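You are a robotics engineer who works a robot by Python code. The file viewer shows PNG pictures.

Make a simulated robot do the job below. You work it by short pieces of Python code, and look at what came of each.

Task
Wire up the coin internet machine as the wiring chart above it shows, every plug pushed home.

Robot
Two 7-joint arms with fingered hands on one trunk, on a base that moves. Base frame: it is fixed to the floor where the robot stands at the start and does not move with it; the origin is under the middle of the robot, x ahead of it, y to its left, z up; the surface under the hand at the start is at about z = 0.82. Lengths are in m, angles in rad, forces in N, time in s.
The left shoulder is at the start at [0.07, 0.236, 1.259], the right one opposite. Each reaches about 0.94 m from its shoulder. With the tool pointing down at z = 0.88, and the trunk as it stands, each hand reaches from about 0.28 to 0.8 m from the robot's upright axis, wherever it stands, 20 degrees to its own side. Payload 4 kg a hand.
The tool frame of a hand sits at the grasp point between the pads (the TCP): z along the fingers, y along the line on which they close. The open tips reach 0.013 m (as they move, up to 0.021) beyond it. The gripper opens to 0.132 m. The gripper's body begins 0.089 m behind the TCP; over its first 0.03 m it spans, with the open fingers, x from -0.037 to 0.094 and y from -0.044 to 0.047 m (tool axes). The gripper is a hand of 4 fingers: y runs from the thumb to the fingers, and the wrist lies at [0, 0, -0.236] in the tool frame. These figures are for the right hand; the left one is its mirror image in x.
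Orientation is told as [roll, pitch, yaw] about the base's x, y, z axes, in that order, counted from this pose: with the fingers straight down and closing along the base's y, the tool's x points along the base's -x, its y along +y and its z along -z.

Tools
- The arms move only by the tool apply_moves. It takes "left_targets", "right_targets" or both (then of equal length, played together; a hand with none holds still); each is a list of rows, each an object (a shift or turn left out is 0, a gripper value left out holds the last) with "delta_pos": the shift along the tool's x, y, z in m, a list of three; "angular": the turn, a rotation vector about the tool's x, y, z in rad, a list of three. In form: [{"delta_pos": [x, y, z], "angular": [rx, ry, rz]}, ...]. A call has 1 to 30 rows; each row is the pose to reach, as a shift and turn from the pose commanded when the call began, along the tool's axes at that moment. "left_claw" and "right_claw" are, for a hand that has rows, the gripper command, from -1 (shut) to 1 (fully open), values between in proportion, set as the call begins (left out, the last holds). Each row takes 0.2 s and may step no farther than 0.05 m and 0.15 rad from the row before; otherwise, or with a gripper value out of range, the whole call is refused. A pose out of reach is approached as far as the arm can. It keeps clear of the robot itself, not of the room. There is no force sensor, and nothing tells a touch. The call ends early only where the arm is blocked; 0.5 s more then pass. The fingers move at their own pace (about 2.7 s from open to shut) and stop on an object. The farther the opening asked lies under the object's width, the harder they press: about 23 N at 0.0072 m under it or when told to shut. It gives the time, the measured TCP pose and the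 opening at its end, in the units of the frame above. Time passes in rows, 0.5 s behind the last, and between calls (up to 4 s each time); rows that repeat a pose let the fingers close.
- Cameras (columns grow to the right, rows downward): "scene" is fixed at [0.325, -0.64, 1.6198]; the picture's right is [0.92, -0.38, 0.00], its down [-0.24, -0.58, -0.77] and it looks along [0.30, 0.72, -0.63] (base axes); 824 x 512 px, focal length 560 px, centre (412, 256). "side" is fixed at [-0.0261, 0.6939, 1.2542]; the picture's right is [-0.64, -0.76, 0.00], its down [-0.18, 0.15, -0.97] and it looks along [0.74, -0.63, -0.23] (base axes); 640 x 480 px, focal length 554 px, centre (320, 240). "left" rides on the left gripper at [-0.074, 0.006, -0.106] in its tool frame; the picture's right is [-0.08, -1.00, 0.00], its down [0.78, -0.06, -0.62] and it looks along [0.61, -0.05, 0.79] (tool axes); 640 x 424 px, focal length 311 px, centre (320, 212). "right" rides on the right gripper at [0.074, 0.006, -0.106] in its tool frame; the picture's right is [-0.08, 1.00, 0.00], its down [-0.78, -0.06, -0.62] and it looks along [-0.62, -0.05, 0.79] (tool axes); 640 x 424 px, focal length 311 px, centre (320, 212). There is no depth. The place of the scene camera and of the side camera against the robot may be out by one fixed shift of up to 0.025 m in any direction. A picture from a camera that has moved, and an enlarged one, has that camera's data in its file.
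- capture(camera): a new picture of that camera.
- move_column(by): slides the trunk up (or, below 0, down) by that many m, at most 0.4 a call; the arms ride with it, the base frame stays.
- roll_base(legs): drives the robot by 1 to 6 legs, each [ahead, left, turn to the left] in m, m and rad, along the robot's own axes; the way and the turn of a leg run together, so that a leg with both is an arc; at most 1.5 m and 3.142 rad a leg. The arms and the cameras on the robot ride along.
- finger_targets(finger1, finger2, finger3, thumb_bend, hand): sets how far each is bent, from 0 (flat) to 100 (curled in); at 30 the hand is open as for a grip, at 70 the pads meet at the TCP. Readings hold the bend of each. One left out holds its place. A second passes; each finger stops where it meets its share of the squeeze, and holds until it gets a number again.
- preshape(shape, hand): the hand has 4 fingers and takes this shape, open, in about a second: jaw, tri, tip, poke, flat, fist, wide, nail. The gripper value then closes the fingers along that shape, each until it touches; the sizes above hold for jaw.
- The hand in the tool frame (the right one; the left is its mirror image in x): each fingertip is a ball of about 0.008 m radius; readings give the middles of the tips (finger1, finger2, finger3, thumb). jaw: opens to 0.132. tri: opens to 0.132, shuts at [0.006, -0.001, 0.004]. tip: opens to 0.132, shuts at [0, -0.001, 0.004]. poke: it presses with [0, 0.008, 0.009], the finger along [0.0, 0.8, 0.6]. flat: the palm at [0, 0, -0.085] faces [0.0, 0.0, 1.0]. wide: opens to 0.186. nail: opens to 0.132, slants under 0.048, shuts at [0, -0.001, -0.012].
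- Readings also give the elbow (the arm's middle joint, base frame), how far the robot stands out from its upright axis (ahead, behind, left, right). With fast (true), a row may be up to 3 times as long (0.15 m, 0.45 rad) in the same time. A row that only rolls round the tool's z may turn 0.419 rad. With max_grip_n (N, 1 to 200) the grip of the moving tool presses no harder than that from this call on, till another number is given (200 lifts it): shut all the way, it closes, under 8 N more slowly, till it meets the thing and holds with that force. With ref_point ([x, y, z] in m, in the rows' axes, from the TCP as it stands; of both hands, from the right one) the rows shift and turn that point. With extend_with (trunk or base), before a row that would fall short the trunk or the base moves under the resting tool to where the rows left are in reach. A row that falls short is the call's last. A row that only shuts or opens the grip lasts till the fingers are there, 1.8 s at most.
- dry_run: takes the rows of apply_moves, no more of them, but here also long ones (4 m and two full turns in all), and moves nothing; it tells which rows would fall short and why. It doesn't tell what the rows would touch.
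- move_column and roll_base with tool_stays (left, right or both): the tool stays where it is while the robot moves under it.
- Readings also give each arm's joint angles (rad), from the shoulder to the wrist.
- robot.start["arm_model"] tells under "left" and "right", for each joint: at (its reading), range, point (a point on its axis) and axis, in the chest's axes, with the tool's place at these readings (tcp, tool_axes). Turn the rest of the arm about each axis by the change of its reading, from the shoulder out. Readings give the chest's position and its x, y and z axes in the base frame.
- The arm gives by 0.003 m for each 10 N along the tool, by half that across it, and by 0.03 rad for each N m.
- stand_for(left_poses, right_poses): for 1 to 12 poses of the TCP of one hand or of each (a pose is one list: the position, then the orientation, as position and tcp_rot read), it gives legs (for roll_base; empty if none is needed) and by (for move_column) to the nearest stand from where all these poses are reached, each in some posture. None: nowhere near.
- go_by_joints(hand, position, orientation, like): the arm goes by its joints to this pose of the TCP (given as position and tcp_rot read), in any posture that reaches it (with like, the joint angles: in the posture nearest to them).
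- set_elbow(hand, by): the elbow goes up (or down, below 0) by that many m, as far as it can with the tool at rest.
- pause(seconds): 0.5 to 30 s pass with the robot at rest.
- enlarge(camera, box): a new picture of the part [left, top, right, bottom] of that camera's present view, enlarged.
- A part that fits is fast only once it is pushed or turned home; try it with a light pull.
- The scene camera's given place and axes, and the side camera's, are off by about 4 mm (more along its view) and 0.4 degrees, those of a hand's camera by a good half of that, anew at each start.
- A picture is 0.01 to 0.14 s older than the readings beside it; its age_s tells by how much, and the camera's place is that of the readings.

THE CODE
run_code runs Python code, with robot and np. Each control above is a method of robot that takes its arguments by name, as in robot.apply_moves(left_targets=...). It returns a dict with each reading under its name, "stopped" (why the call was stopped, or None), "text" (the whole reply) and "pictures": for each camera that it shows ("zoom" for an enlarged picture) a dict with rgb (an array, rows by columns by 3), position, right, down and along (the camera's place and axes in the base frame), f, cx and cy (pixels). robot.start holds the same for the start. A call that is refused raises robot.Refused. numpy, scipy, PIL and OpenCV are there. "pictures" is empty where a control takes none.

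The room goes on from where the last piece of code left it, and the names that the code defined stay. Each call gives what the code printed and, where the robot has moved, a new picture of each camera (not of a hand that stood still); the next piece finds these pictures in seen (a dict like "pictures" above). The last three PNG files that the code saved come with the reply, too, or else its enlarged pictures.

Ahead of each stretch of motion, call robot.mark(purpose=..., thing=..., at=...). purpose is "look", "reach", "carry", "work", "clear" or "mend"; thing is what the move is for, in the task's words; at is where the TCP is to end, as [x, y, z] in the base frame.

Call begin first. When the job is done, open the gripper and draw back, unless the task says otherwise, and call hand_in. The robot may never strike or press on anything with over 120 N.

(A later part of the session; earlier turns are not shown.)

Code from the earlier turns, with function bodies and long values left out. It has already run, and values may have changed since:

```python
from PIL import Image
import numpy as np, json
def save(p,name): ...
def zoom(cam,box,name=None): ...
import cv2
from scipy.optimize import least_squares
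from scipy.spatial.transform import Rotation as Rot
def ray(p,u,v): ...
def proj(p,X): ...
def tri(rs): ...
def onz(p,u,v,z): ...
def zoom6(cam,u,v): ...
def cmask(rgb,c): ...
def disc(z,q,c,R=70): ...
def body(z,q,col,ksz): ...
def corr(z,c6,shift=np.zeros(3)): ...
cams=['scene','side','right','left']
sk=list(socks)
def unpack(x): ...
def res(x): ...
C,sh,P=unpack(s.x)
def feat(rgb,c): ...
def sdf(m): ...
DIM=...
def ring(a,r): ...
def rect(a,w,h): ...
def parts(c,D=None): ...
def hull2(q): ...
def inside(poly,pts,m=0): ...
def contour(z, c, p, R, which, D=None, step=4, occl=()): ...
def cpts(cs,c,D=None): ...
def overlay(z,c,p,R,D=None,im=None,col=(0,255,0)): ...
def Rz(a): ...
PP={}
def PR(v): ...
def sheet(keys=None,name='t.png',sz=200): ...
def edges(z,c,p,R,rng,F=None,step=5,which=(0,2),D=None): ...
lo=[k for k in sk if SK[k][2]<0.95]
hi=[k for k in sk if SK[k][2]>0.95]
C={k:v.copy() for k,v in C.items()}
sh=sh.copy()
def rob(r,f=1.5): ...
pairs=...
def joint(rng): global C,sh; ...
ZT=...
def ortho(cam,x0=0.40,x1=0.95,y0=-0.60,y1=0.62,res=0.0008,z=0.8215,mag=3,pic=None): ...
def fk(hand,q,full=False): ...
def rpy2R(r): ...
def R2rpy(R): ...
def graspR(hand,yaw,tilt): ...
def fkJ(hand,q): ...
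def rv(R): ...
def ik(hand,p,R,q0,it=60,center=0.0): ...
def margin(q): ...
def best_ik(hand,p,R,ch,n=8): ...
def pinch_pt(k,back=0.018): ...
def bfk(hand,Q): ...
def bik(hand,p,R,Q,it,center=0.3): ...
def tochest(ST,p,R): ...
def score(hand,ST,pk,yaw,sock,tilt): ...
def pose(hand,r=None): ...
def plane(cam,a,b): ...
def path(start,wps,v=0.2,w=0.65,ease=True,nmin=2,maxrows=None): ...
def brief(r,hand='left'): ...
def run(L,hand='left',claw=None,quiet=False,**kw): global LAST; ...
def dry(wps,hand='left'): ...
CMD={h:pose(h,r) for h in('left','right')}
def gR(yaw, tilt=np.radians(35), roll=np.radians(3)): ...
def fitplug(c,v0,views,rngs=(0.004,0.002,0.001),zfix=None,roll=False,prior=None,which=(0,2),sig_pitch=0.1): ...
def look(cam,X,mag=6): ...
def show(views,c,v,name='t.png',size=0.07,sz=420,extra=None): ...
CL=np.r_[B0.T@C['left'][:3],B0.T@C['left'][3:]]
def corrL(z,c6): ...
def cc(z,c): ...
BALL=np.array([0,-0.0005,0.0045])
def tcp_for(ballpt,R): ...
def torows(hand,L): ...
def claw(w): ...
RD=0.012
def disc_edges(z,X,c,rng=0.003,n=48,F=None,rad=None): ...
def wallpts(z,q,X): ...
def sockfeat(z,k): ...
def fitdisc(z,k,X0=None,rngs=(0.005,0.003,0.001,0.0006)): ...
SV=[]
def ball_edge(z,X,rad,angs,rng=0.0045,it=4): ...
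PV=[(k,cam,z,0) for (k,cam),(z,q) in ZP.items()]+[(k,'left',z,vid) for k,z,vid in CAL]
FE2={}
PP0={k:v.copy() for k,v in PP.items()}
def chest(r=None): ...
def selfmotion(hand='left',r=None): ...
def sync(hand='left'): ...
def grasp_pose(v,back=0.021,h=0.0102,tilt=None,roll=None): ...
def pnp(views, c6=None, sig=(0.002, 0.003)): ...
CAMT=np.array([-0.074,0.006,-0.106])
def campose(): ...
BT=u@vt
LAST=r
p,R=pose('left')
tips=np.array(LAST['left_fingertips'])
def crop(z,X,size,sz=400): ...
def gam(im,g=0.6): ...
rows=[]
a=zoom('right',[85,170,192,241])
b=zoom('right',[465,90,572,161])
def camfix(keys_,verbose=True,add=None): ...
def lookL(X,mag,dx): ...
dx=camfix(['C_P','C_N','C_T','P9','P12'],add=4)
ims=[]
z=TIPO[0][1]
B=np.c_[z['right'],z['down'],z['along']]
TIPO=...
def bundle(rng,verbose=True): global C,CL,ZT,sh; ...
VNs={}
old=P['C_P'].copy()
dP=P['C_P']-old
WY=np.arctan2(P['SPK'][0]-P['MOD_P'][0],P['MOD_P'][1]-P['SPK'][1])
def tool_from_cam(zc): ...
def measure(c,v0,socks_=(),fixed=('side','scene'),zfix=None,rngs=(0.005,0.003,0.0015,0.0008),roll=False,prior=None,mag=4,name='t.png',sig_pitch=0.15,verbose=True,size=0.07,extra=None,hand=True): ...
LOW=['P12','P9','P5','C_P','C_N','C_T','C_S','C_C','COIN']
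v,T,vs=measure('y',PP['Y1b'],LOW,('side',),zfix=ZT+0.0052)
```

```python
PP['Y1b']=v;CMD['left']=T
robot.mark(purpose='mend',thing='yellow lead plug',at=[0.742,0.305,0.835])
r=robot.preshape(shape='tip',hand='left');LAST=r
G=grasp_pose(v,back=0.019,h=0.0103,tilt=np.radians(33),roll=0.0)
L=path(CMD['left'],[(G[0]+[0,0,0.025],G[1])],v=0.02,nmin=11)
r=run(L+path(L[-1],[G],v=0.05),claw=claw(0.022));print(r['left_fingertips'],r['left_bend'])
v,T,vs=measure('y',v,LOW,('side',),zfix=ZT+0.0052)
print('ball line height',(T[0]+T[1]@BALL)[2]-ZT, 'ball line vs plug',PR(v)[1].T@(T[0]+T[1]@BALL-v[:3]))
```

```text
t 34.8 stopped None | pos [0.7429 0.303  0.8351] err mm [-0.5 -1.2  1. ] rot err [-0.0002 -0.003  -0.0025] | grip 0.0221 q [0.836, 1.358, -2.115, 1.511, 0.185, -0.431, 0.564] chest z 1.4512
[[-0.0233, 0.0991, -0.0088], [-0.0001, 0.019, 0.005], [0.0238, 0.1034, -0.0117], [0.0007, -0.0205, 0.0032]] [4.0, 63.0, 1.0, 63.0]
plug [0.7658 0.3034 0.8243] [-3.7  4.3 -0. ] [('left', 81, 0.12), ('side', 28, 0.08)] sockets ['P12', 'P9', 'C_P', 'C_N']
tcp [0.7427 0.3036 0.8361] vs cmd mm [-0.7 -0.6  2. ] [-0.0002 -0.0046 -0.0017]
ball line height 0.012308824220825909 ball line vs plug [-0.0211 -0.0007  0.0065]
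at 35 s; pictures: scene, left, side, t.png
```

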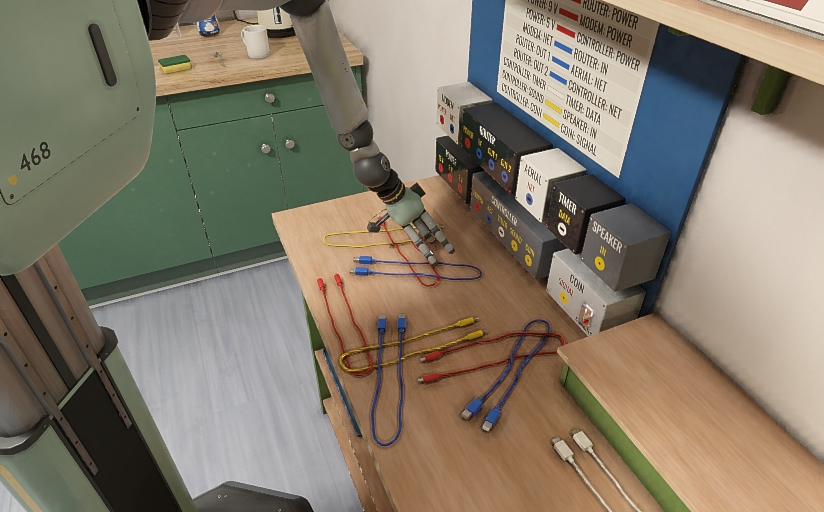

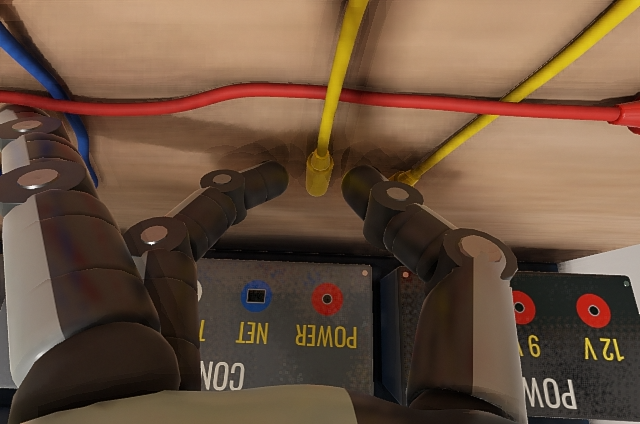

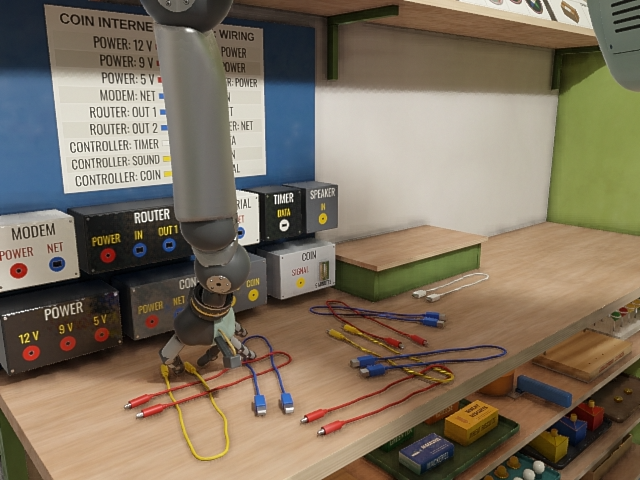

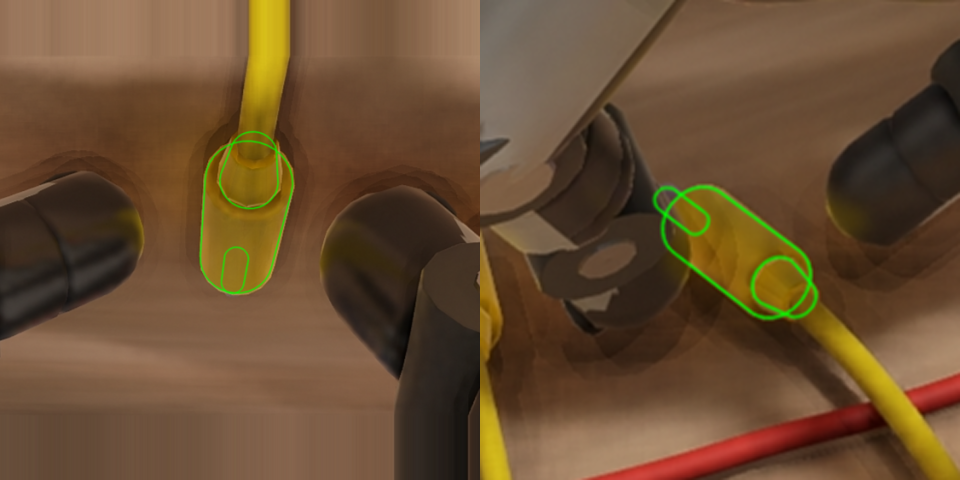

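```python
p,R=CMD['left']
r=run([(p+[0,0,0.001],R)]*6,claw=-1.0,max_grip_n=5);print(r['left_fingertips'],r['left_bend'])
a=look('left',pose('left')[0],4)
robot.mark(purpose='carry',thing='yellow lead plug',at=(p+[0,0,0.02]).tolist())
r=run([(p+[0,0,z_],R) for z_ in(0.004,0.009,0.015,0.02)]);print(r['left_fingertips'],r['left_bend'])
b=look('left',pose('left')[0],4)
Image.fromarray(gam(np.hstack([a['rgb'],b['rgb']]),0.8)).save('z1.png');save(look('side',p,6),'z2.png')
```

```text
t 37.3 stopped None | pos [0.7437 0.3034 0.8375] err mm [ 0.3 -0.8  2.4] rot err [-0.0044 -0.0038 -0.0003] | grip 0.0001 q [0.838, 1.365, -2.114, 1.517, 0.185, -0.428, 0.56] chest z 1.4512
[[-0.0231, 0.0894, -0.0033], [0.0, 0.0044, 0.0052], [0.0235, 0.0888, -0.0013], [-0.0003, -0.0091, 0.0028]] [15.0, 71.0, 17.0, 70.0]
t 39.0 stopped None | pos [0.7438 0.3035 0.8545] err mm [ 0.4 -0.7  0.4] rot err [-0.0002 -0.004  -0.0005] | grip 0.0001 q [0.864, 1.415, -2.094, 1.573, 0.15, -0.438, 0.532] chest z 1.4512
[[-0.0232, 0.0833, 0.0024], [-0.0001, 0.004, 0.0046], [0.023, 0.0813, 0.0011], [0.0006, -0.0073, 0.0019]] [22.0, 72.0, 22.0, 71.0]
at 39 s; pictures: scene, left, side, z1.png, z2.png
```

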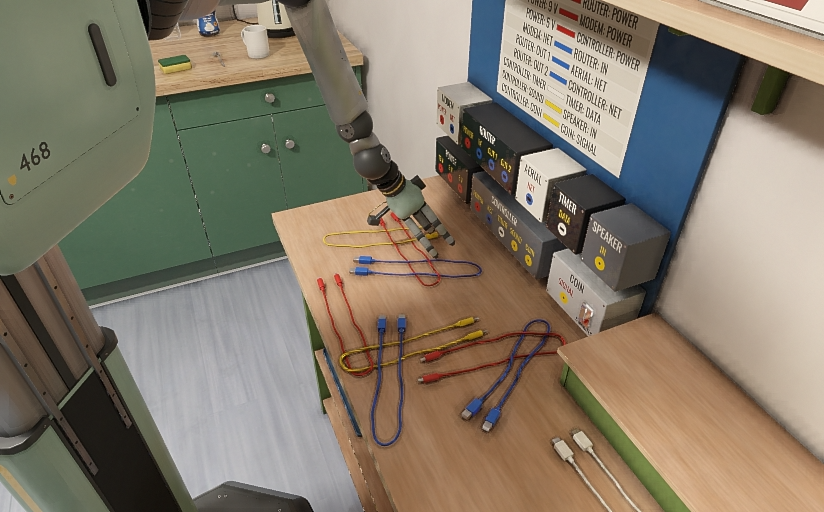

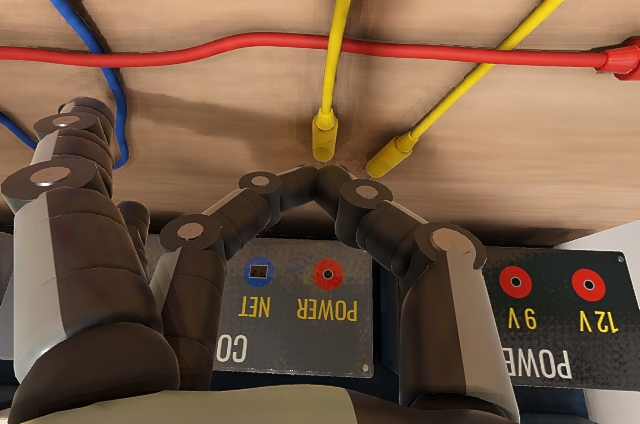

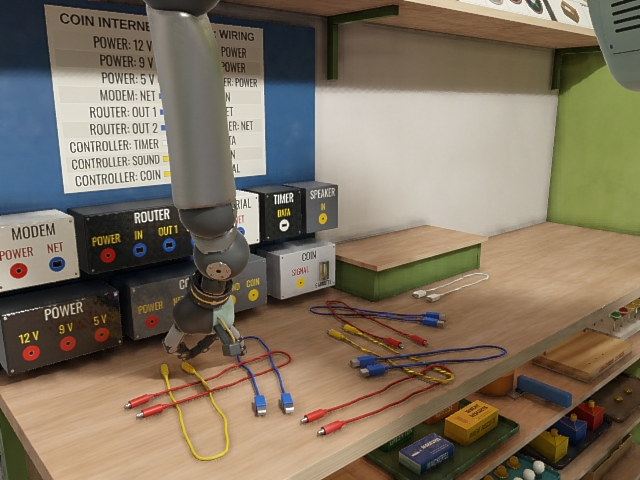

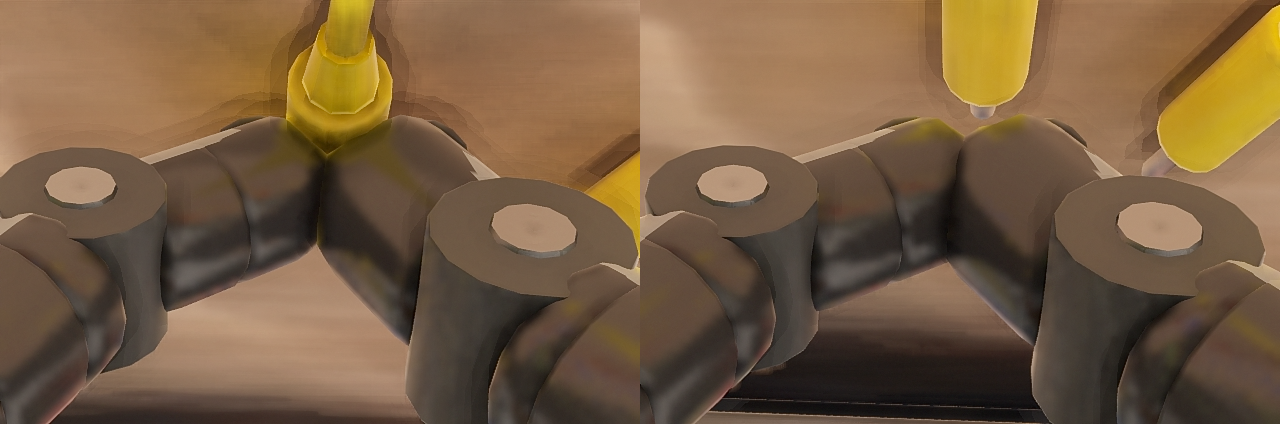

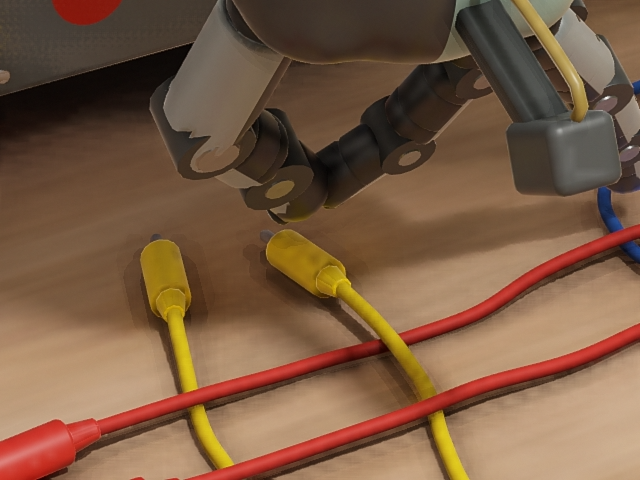

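```python
v,T,vs=measure('y',PP['Y1b'],LOW,('side',),zfix=ZT+0.0052,name=None);PP['Y1b']=v;CMD['left']=T
NB=np.array([0,-0.0008,-0.011])   # middle between the tips in the nail shape
def nail_pose(v,back=0.021,h=0.0105,tilt=5,roll=1,dyaw=0):
    p,R=PR(v);Rg=gR(v[3]+np.radians(dyaw),np.radians(tilt),np.radians(roll))
    g=p-R[:,0]*back;g[2]=ZT+h
    return g-Rg@NB,Rg
G=nail_pose(v)
robot.mark(purpose='mend',thing='yellow lead plug',at=G[0].tolist())
r=robot.preshape(shape='nail',hand='left');LAST=r
H=(G[0]+[0,0,0.025],G[1])
L=path(CMD['left'],[(H[0]+[0,0,0.012],gR(v[3],np.radians(18),0.0)),H],nmin=13)
print(dry(L))
r=run(L,claw=claw(0.02),max_grip_n=200);print(r['left_fingertips'],r['left_bend'])
v,T,vs=measure('y',v,LOW,('side','scene'),zfix=ZT+0.0052)
```

```text
plug [0.765  0.306  0.8247] [-0.7  3.7 -0. ] [('left', 119, 0.12), ('side', 50, 0.12)] sockets ['P12', 'P9', 'C_P', 'C_N']
tcp [0.7439 0.3034 0.8547] vs cmd mm [ 0.5 -0.8  0.6] [ 0.0005 -0.005  -0.0001]
every row is in reach
left fingertips at the last pose, as now bent (base frame): [[0.719, 0.205, 0.855], [0.744, 0.235, 0.839], [0.765, 0.204, 0.859], [0.746, 0.374, 0.836]]
t 43.0 stopped None | pos [0.745  0.3055 0.8465] err mm [-0.   0.2  1.9] rot err [-0.0015 -0.0027 -0.0022] | grip 0.0215 q [1.023, 1.306, -1.969, 1.271, -0.555, 0.066, 0.649] chest z 1.4512
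[[-0.0227, 0.1012, -0.0122], [0.0002, 0.0176, -0.0103], [0.0228, 0.1032, -0.0121], [0.0001, -0.021, -0.012]] [1.0, 70.0, 0.0, 53.0]
plug [0.7651 0.3058 0.825 ] [-1.2  3.2 -0. ] [('left', 155, 0.13), ('side', 47, 0.11), ('scene', 18, 0.13)] sockets ['P9', 'C_P', 'C_N']
tcp [0.7451 0.3056 0.8452] vs cmd mm [0.1 0.3 0.5] [-0.0011 -0.0027 -0.0029]
at 43 s; pictures: scene, left, side, t.png
```

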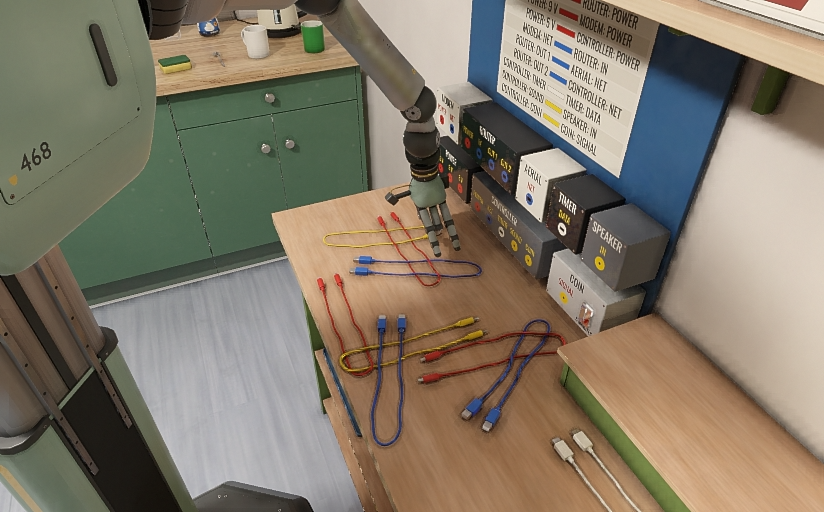

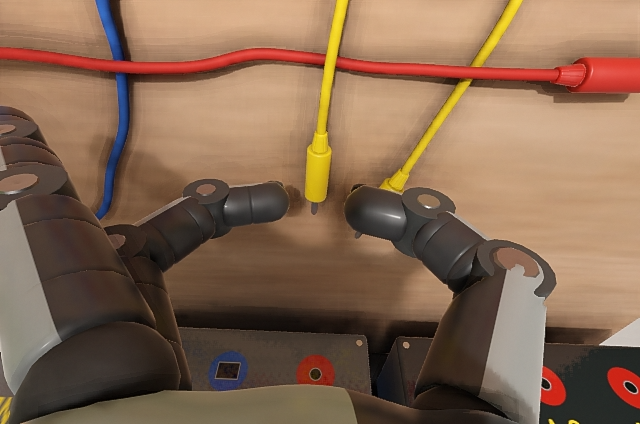

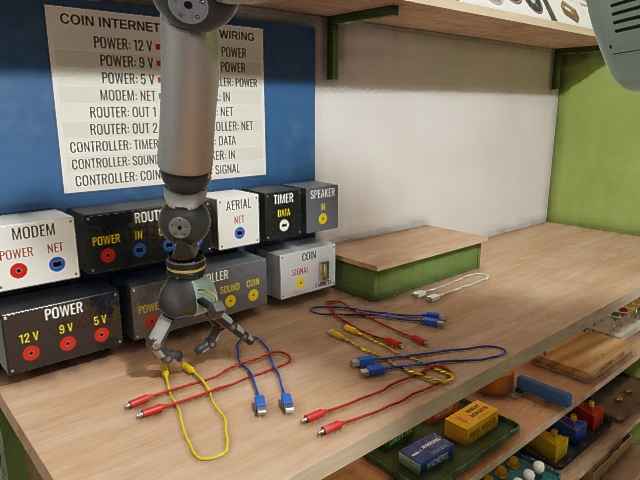

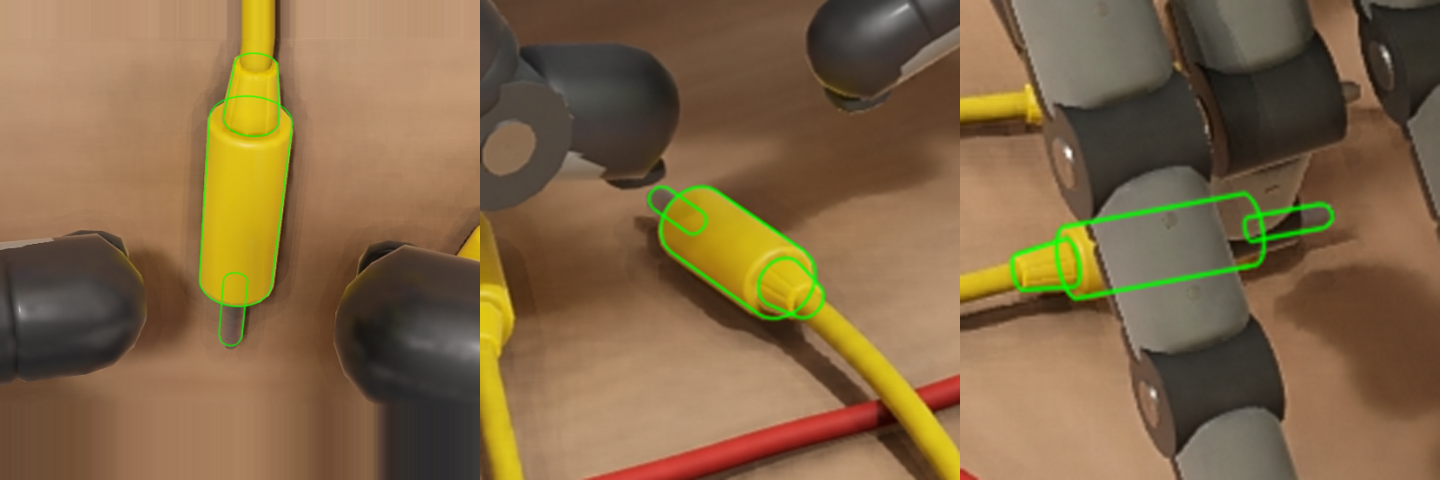

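```python
PP['Y1b']=v;CMD['left']=T
G=nail_pose(v,h=0.0095)
r=run(path(CMD['left'],[G],v=0.05));print(r['left_fingertips'],r['left_bend'])
v,T,vs=measure('y',v,LOW,('side',),zfix=ZT+0.0052,name='z1.png');print('ball line height',(T[0]+T[1]@NB)[2]-ZT)
r=run([G]*5,claw=-1.0,max_grip_n=5);print(r['left_fingertips'],r['left_bend'])
a=look('left',G[0]+G[1]@NB,4);a2=look('side',G[0],6)
robot.mark(purpose='carry',thing='yellow lead plug',at=(G[0]+[0,0,0.024]).tolist())
r=run([(G[0]+[0,0,z_],G[1]) for z_ in(0.006,0.013,0.020,0.024)]);print(r['left_fingertips'],r['left_bend'])
p,R=pose('left');b=look('left',p+R@NB,4);b2=look('side',p,6)
Image.fromarray(gam(np.vstack([np.hstack([a['rgb'],b['rgb']]),np.hstack([a2['rgb'],b2['rgb']])]),0.8)).save('z2.png')
```

```text
t 44.3 stopped None | pos [0.7423 0.3069 0.8185] err mm [-2.8  1.7 -0.1] rot err [0.0046 0.0082 0.005 ] | grip 0.0208 q [0.96, 1.236, -1.97, 1.18, -0.508, 0.098, 0.668] chest z 1.4502
[[-0.0231, 0.1026, -0.0119], [0.0002, 0.0176, -0.0103], [0.0228, 0.1032, -0.0121], [0.001, -0.0198, -0.0129]] [1.0, 70.0, 0.0, 53.0]
plug [0.7653 0.3058 0.825 ] [-1.   2.7  0. ] [('left', 166, 0.08), ('side', 35, 0.04)] sockets []
tcp [0.7434 0.3058 0.8191] vs cmd mm [-1.7  0.6  0.5] [0.0041 0.0064 0.0052]
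ball line height 0.009978762943906316
t 46.4 stopped None | pos [0.7428 0.3048 0.8196] err mm [-2.3 -0.4  1. ] rot err [-0.0063  0.0094  0.0031] | grip 0.005 q [0.958, 1.237, -1.969, 1.18, -0.501, 0.11, 0.665] chest z 1.4501
[[-0.0233, 0.0962, -0.006], [0.0003, 0.0094, -0.0112], [0.0233, 0.0917, -0.0027], [-0.0004, -0.0132, -0.0132]] [7.0, 74.0, 12.0, 89.0]
t 47.7 stopped None | pos [0.7423 0.3073 0.8418] err mm [-2.8  2.1 -0.8] rot err [0.0017 0.0082 0.0048] | grip 0.005 q [1.007, 1.295, -1.951, 1.257, -0.565, 0.07, 0.649] chest z 1.4501
[[-0.0232, 0.0912, -0.0037], [0.0003, 0.0094, -0.0112], [0.0231, 0.0835, 0.0009], [-0.0004, -0.0132, -0.0132]] [12.0, 74.0, 21.0, 89.0]
at 48 s; pictures: scene, left, side, z1.png, z2.png
```

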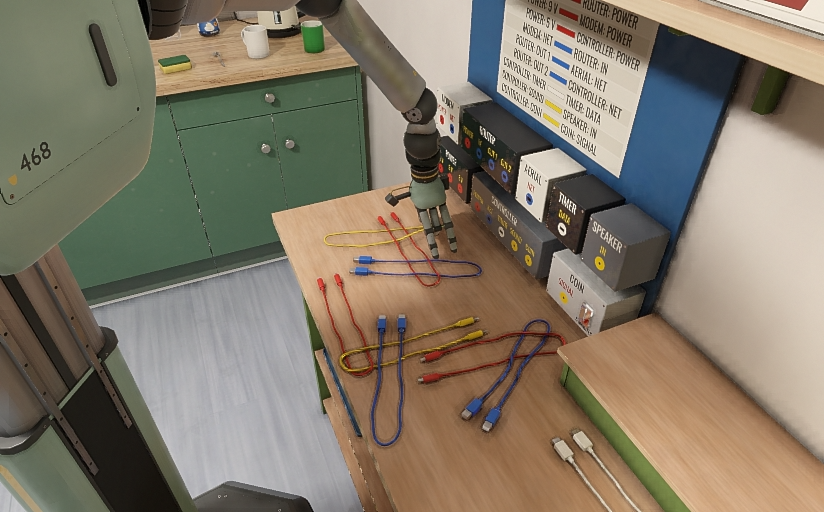

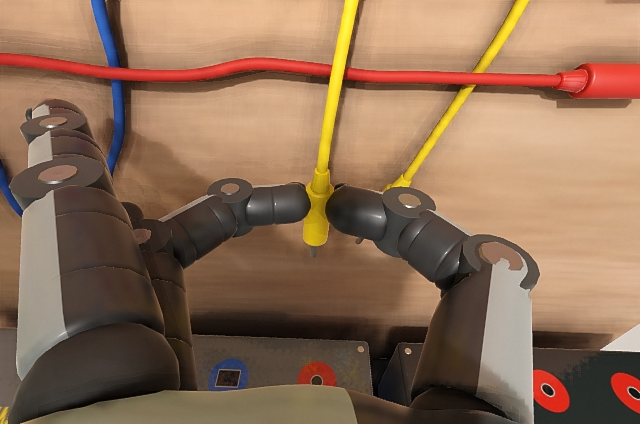

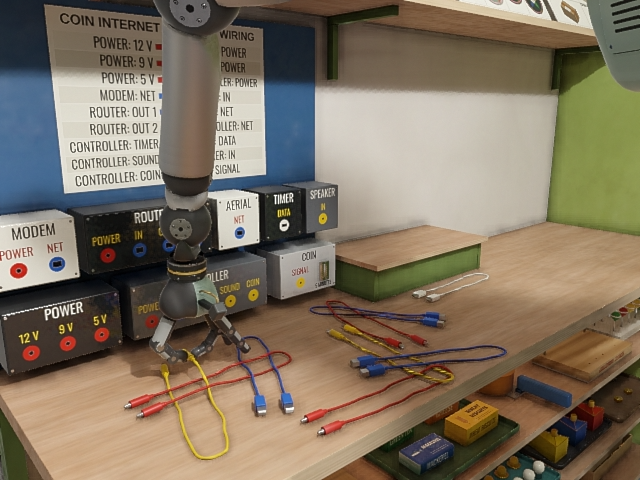

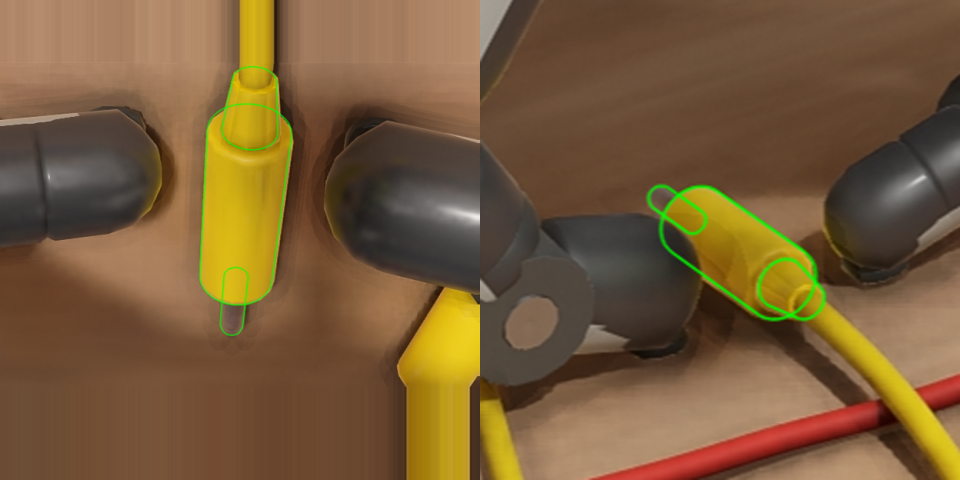

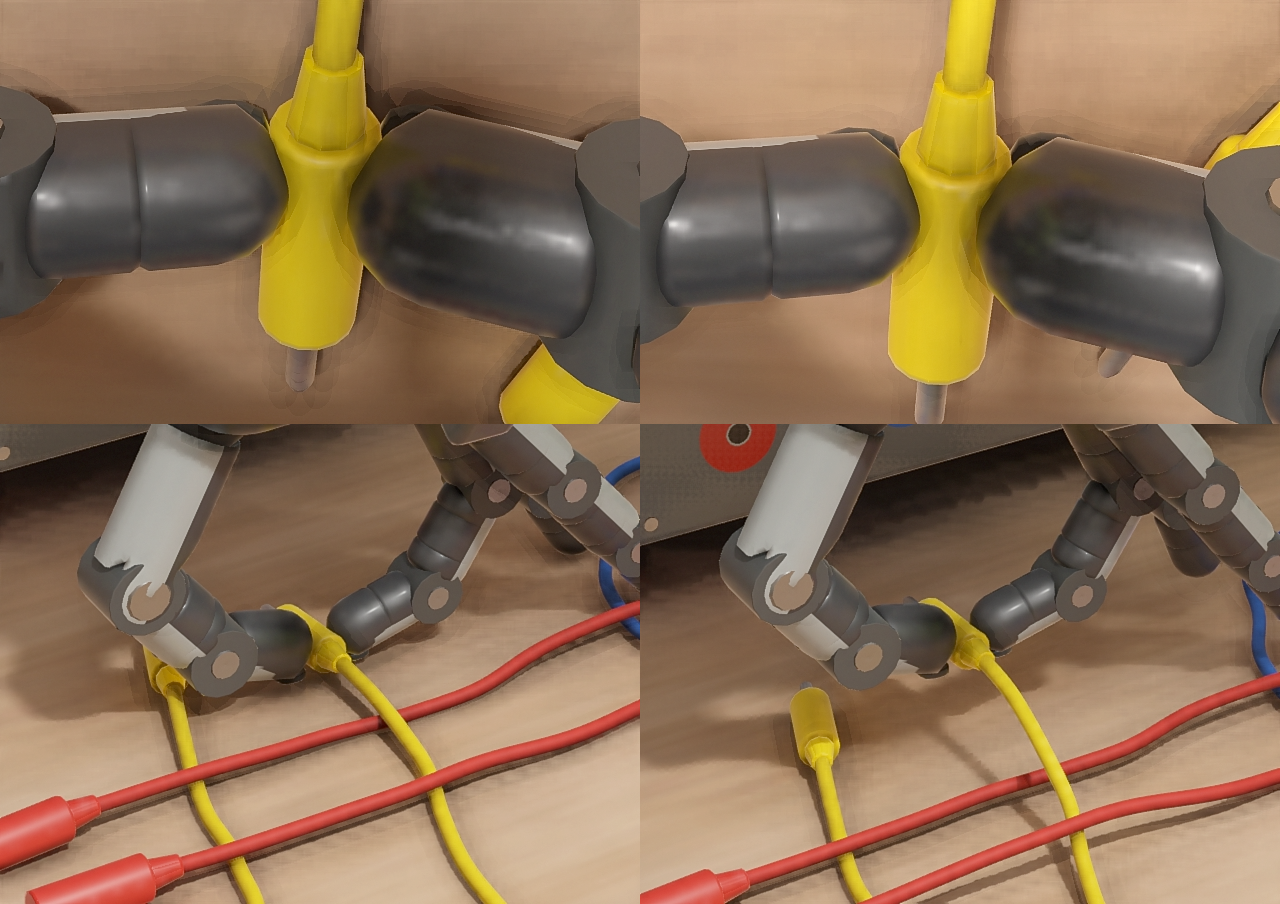

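```python
def inhand(v,T,quiet=False):
    p,R=PR(v);ph=T[1].T@(p-T[0]);Rh=T[1].T@R;a=Rh[:,0]
    t=(NB[0]-ph[0])/a[0];at=ph+a*t
    if not quiet: print('in hand: shoulder',np.round(ph*1000,1),'axis at pinch (y,z) mm',np.round(at[1:]*1000,1),'nose-down %.1f yaw(to fingers) %.1f'%(np.degrees(np.arctan2(a[2],a[0])),np.degrees(np.arctan2(a[1],a[0]))))
    return ph,Rh
def RV(p,R): return np.r_[p,Rot.from_matrix(R).as_euler('ZYX')]
ph,Rh=inhand(v,T)
Tn=(CMD['left'][0]+[-0.002,0.001,0],CMD['left'][1]);v0=RV(Tn[0]+Tn[1]@ph,Tn[1]@Rh);v0[4]-=0.08;v0[5]=0;v0[2]+=0.001
v,T,vs=measure('y',v0,LOW,('side','scene'),mag=3,rngs=(0.003,0.002,0.001,0.0006),sig_pitch=0.3)
ph,Rh=inhand(v,T)
```

```text
in hand: shoulder [22.3 -0.2 -4.1] axis at pinch (y,z) mm [-0.2 -6.9] nose-down 7.3 yaw(to fingers) 0.1
plug [0.7656 0.3058 0.849 ] [-1.3  0.6  0. ] [('left', 88, 0.12), ('side', 36, 0.08)] sockets ['C_P', 'C_N']
tcp [0.7435 0.3048 0.8426] vs cmd mm [-1.5 -0.4  0. ] [0.0021 0.0076 0.0043]
in hand: shoulder [22.5 -1.3 -4.6] axis at pinch (y,z) mm [-1.4 -6.6] nose-down 5.2 yaw(to fingers) 0.3
at 48 s; pictures: t.png
```

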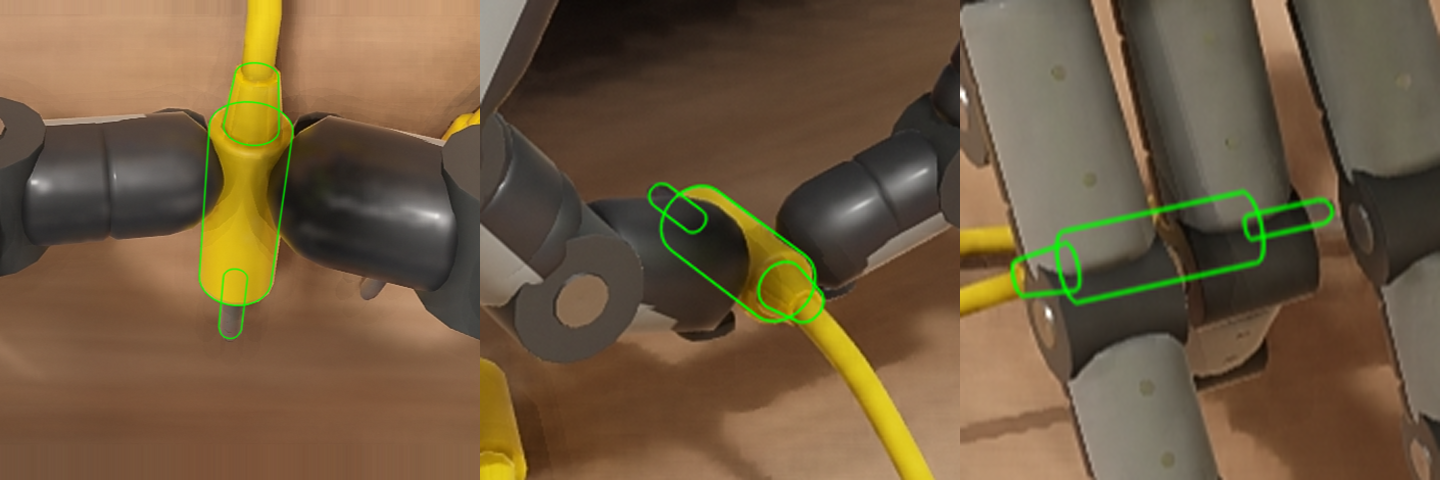

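```python
CMD['left']=T;PH=(ph,Rh)
W=[(np.array([0.735,0.35,0.895]),gR(np.radians(6),np.radians(6),0)),(np.array([0.715,0.43,0.96]),gR(np.radians(16),np.radians(10),0)),(np.array([0.70,0.48,1.0]),gR(np.radians(22),np.radians(12),0))]
L=path(CMD['left'],W,v=0.1)
txt=dry(L);print(txt)
if 'every row' in txt:
    robot.mark(purpose='carry',thing='yellow lead plug, drawn out from under the red lead',at=W[-1][0].tolist())
    r=run(L);print(r['left_fingertips'],r['left_bend'])
    save(look('side',np.array([0.66,0.4,0.88]),2.5),'z1.png');save(look('scene',np.array([0.66,0.38,0.86]),4),'z2.png')
```

```text
every row is in reach
left fingertips at the last pose, as now bent (base frame): [[0.713, 0.388, 0.997], [0.702, 0.472, 1.01], [0.753, 0.411, 1.003], [0.693, 0.493, 1.012]]
t 51.2 stopped None | pos [0.6993 0.4806 0.9993] err mm [-0.7  0.6 -0.7] rot err [-0.0014  0.001  -0.0016] | grip 0.0049 q [1.173, 1.894, -1.84, 1.573, -0.761, -0.009, 0.702] chest z 1.4488
[[-0.0232, 0.0912, -0.0037], [0.0003, 0.0094, -0.0112], [0.0231, 0.083, 0.0011], [-0.0004, -0.0132, -0.0132]] [12.0, 74.0, 22.0, 89.0]
at 52 s; pictures: scene, left, side, z1.png, z2.png
```

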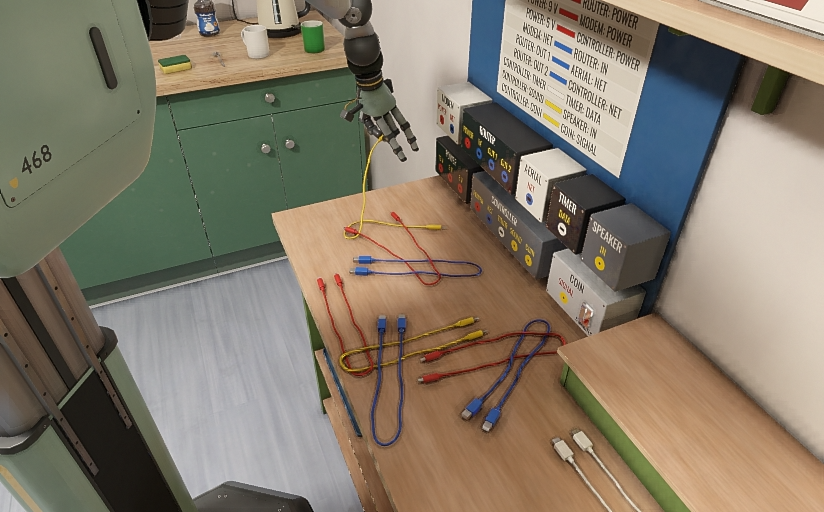

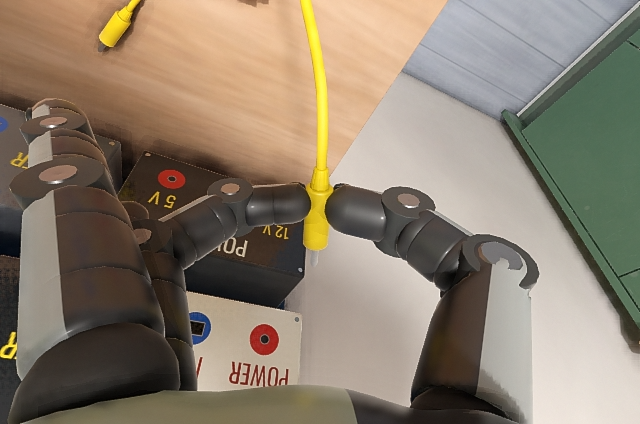

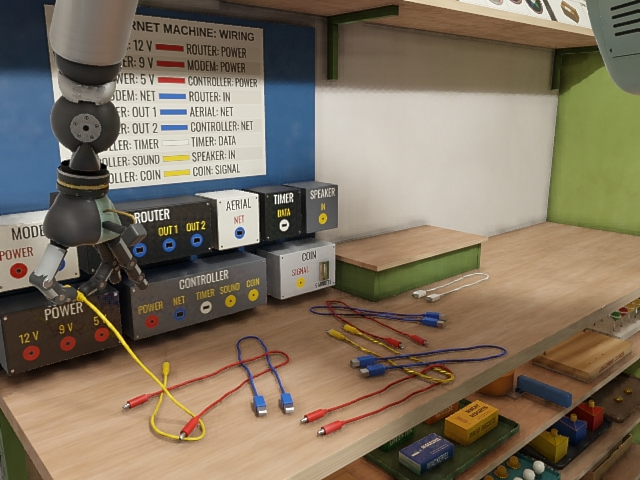

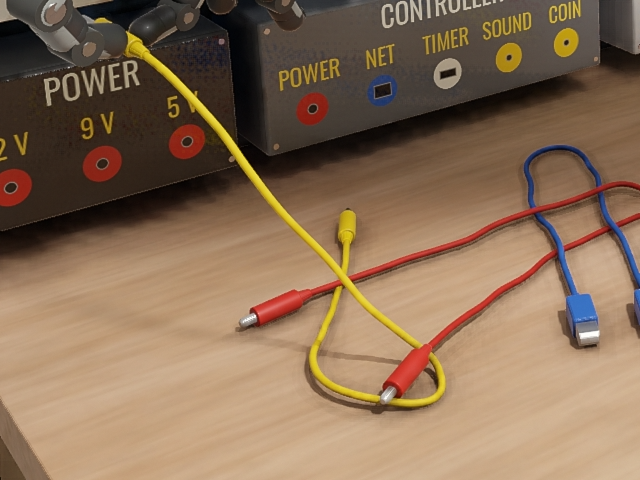

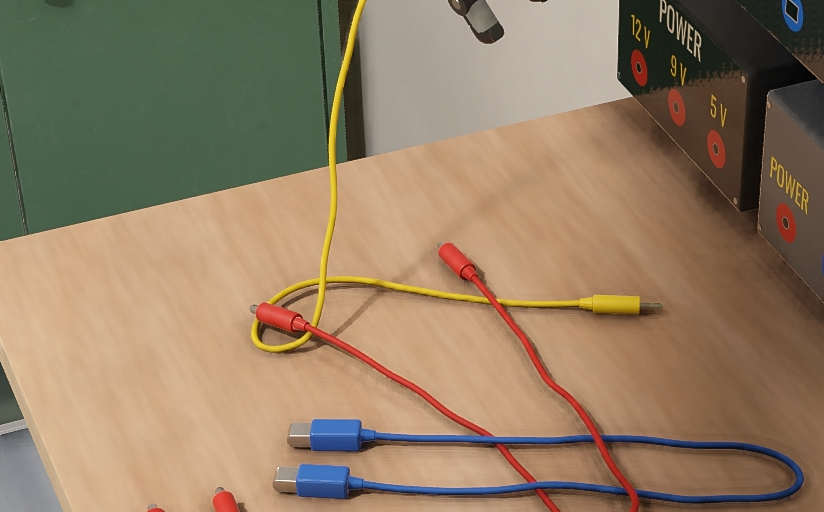

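```python
W=[(np.array([0.705,0.545,1.04]),gR(np.radians(30),np.radians(12),0))]
L=path(CMD['left'],W,v=0.1)
txt=dry(L);print(txt)
if 'every row' in txt:
    robot.mark(purpose='carry',thing='yellow lead plug, drawn out from under the red lead',at=W[-1][0].tolist())
    r=run(L);print(r['left_fingertips'],r['left_bend'],r['left_elbow'])
    save(look('side',np.array([0.66,0.4,0.88]),2.5),'z1.png');save(look('scene',np.array([0.66,0.38,0.86]),4),'z2.png')
```

```text
every row is in reach
left fingertips at the last pose, as now bent (base frame): [[0.731, 0.455, 1.037], [0.708, 0.537, 1.05], [0.767, 0.485, 1.043], [0.696, 0.557, 1.052]]
t 55.8 stopped None | pos [0.7072 0.5446 1.038 ] err mm [ 2.2 -0.4 -2. ] rot err [-0.0033 -0.0002 -0.0066] | grip 0.0049 q [1.199, 1.932, -1.77, 1.415, -0.878, 0.079, 0.679] chest z 1.448
[[-0.0232, 0.0912, -0.0037], [0.0003, 0.0094, -0.0112], [0.0231, 0.083, 0.0011], [0.0, -0.0129, -0.0134]] [12.0, 74.0, 22.0, 89.0] [0.4007, 0.485, 1.4774]
at 56 s; pictures: scene, left, side, z1.png, z2.png
```

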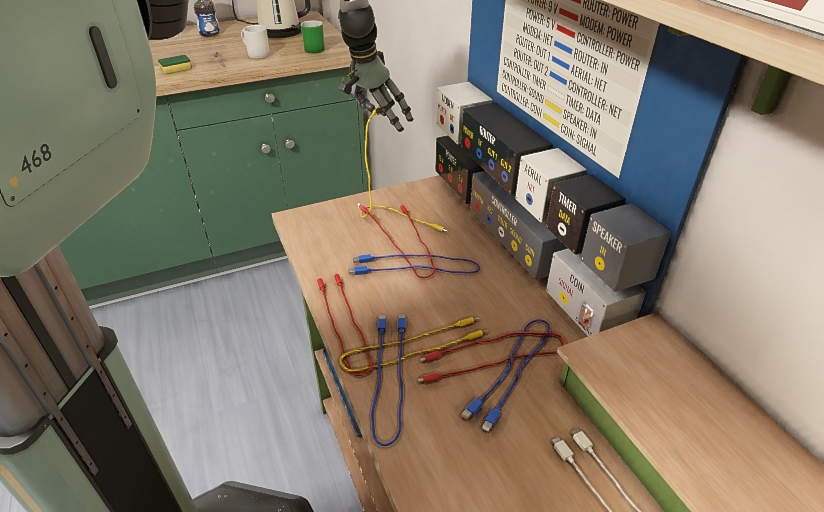

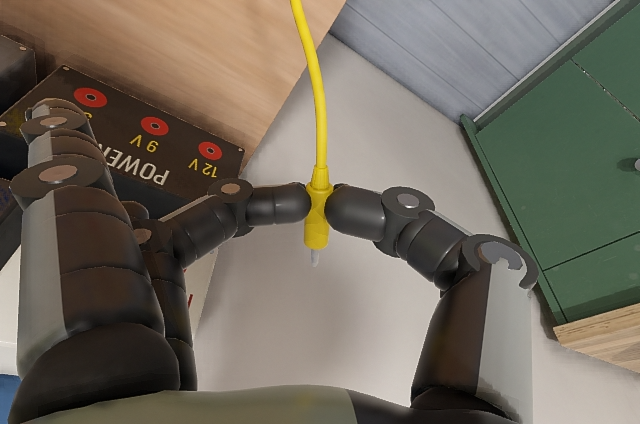

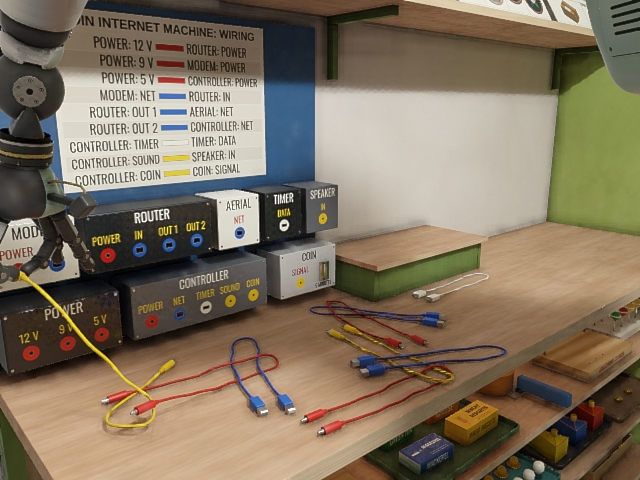

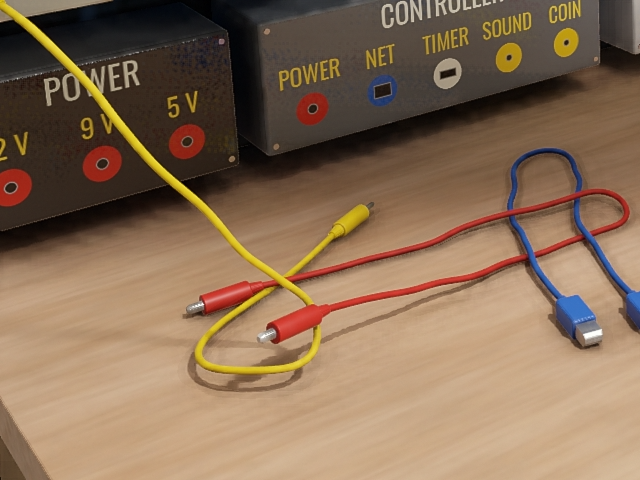

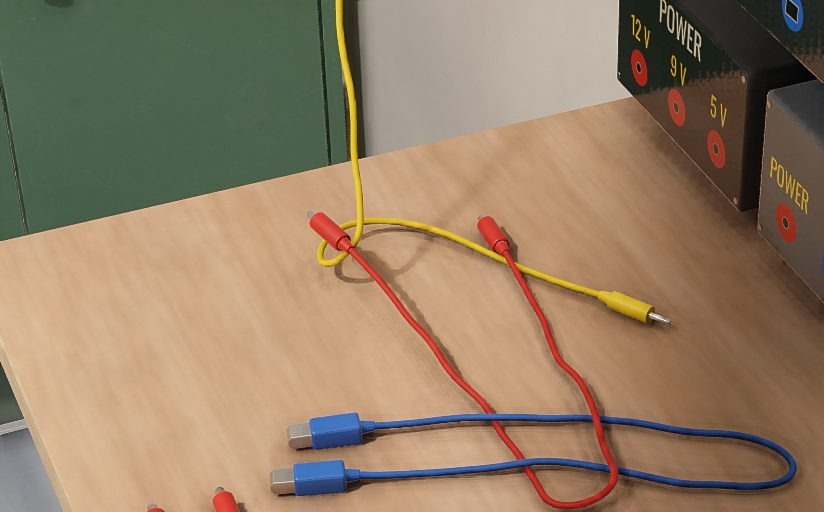

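```python
W=[(np.array([0.71,0.50,1.10]),gR(np.radians(22),np.radians(20),0)),(np.array([0.70,0.47,1.19]),gR(np.radians(15),np.radians(30),0))]
W2=[(np.array([0.66,0.45,1.30]),gR(np.radians(10),np.radians(45),0)),(np.array([0.64,0.44,1.38]),gR(np.radians(10),np.radians(55),0)),(np.array([0.70,0.25,1.1]),gR(0,np.radians(25),0)),(P['C_C']-[0.06,0,0],gR(0,np.radians(10),0)),(P['C_C']-[0.02,0,0],gR(-0.08,np.radians(16),0))]
txt=dry(W+W2);print(txt)
L=path(CMD['left'],W,v=0.1)
if 'every row' in dry(L):
    robot.mark(purpose='carry',thing='yellow lead plug, lifted out of the tangle',at=W[-1][0].tolist())
    r=run(L);print(r['left_fingertips'],r['left_bend'],r['left_elbow'])
    save(look('side',np.array([0.68,0.42,0.9]),2.5),'z1.png');save(look('scene',np.array([0.68,0.4,0.88]),4),'z2.png')
```

```text
every row is in reach
left fingertips at the last pose, as now bent (base frame): [[0.827, 0.005, 0.868], [0.853, 0.085, 0.882], [0.873, 0.009, 0.877], [0.854, 0.107, 0.884]]
t 58.7 stopped None | pos [0.7    0.4703 1.1881] err mm [ 0.   0.3 -1.9] rot err [-0.002   0.0042  0.0023] | grip 0.0049 q [1.244, 2.297, -1.461, 2.002, -0.929, -0.161, 0.599] chest z 1.4503
[[-0.0232, 0.0912, -0.0037], [0.0003, 0.0094, -0.0112], [0.0231, 0.083, 0.0011], [0.0, -0.0129, -0.0134]] [12.0, 74.0, 22.0, 89.0] [0.2806, 0.4965, 1.5205]
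at 59 s; pictures: scene, left, side, z1.png, z2.png
```

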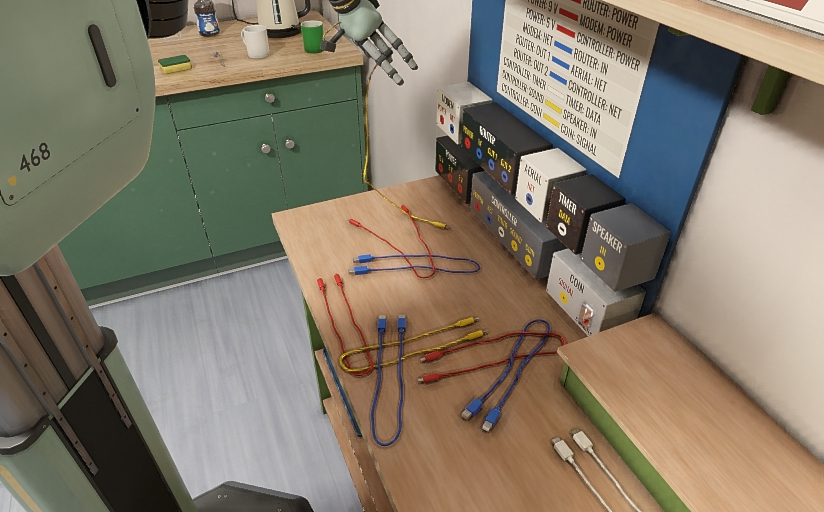

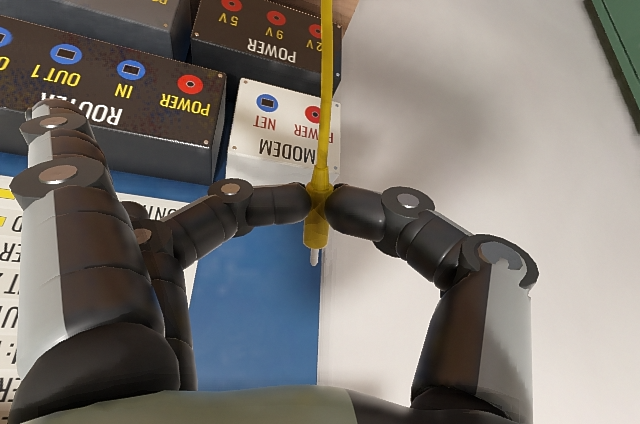

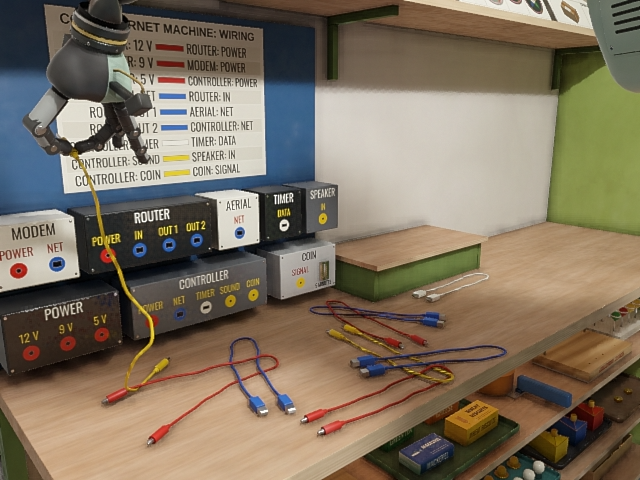

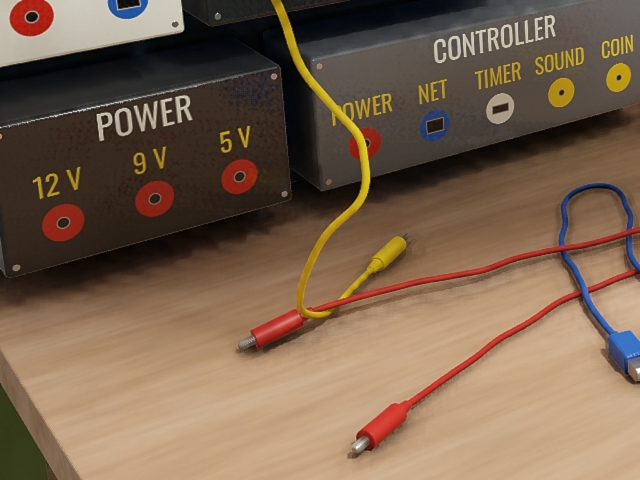

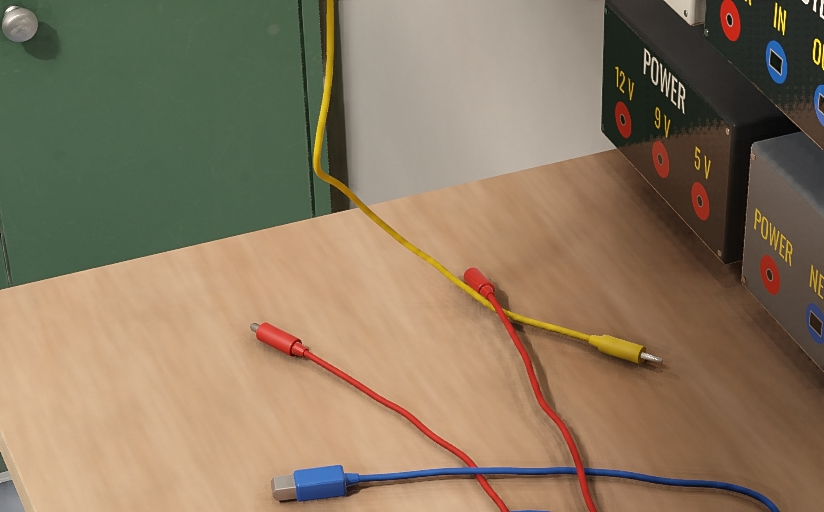

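```python
W=[(np.array([0.685,0.47,1.28]),gR(np.radians(12),np.radians(42),0))]
L=path(CMD['left'],W,v=0.09)
if 'every row' in dry(L):
    robot.mark(purpose='carry',thing='yellow lead plug, lifted out of the tangle',at=W[-1][0].tolist())
    r=run(L);print(r['left_fingertips'],r['left_bend'],r['left_elbow'])
    save(look('side',np.array([0.68,0.42,0.9]),2.5),'z1.png');save(look('scene',np.array([0.68,0.4,0.88]),4),'z2.png')
```

```text
t 61.4 stopped None | pos [0.6855 0.4695 1.278 ] err mm [ 0.5 -0.5 -2. ] rot err [-0.0014  0.0028 -0.0045] | grip 0.0049 q [1.312, 2.513, -1.344, 2.164, -0.876, -0.154, 0.517] chest z 1.4514
[[-0.0232, 0.0912, -0.0037], [0.0003, 0.0094, -0.0112], [0.0231, 0.083, 0.0011], [0.0, -0.0129, -0.0134]] [12.0, 74.0, 22.0, 89.0] [0.2043, 0.487, 1.5236]
at 62 s; pictures: scene, left, side, z1.png, z2.png
```

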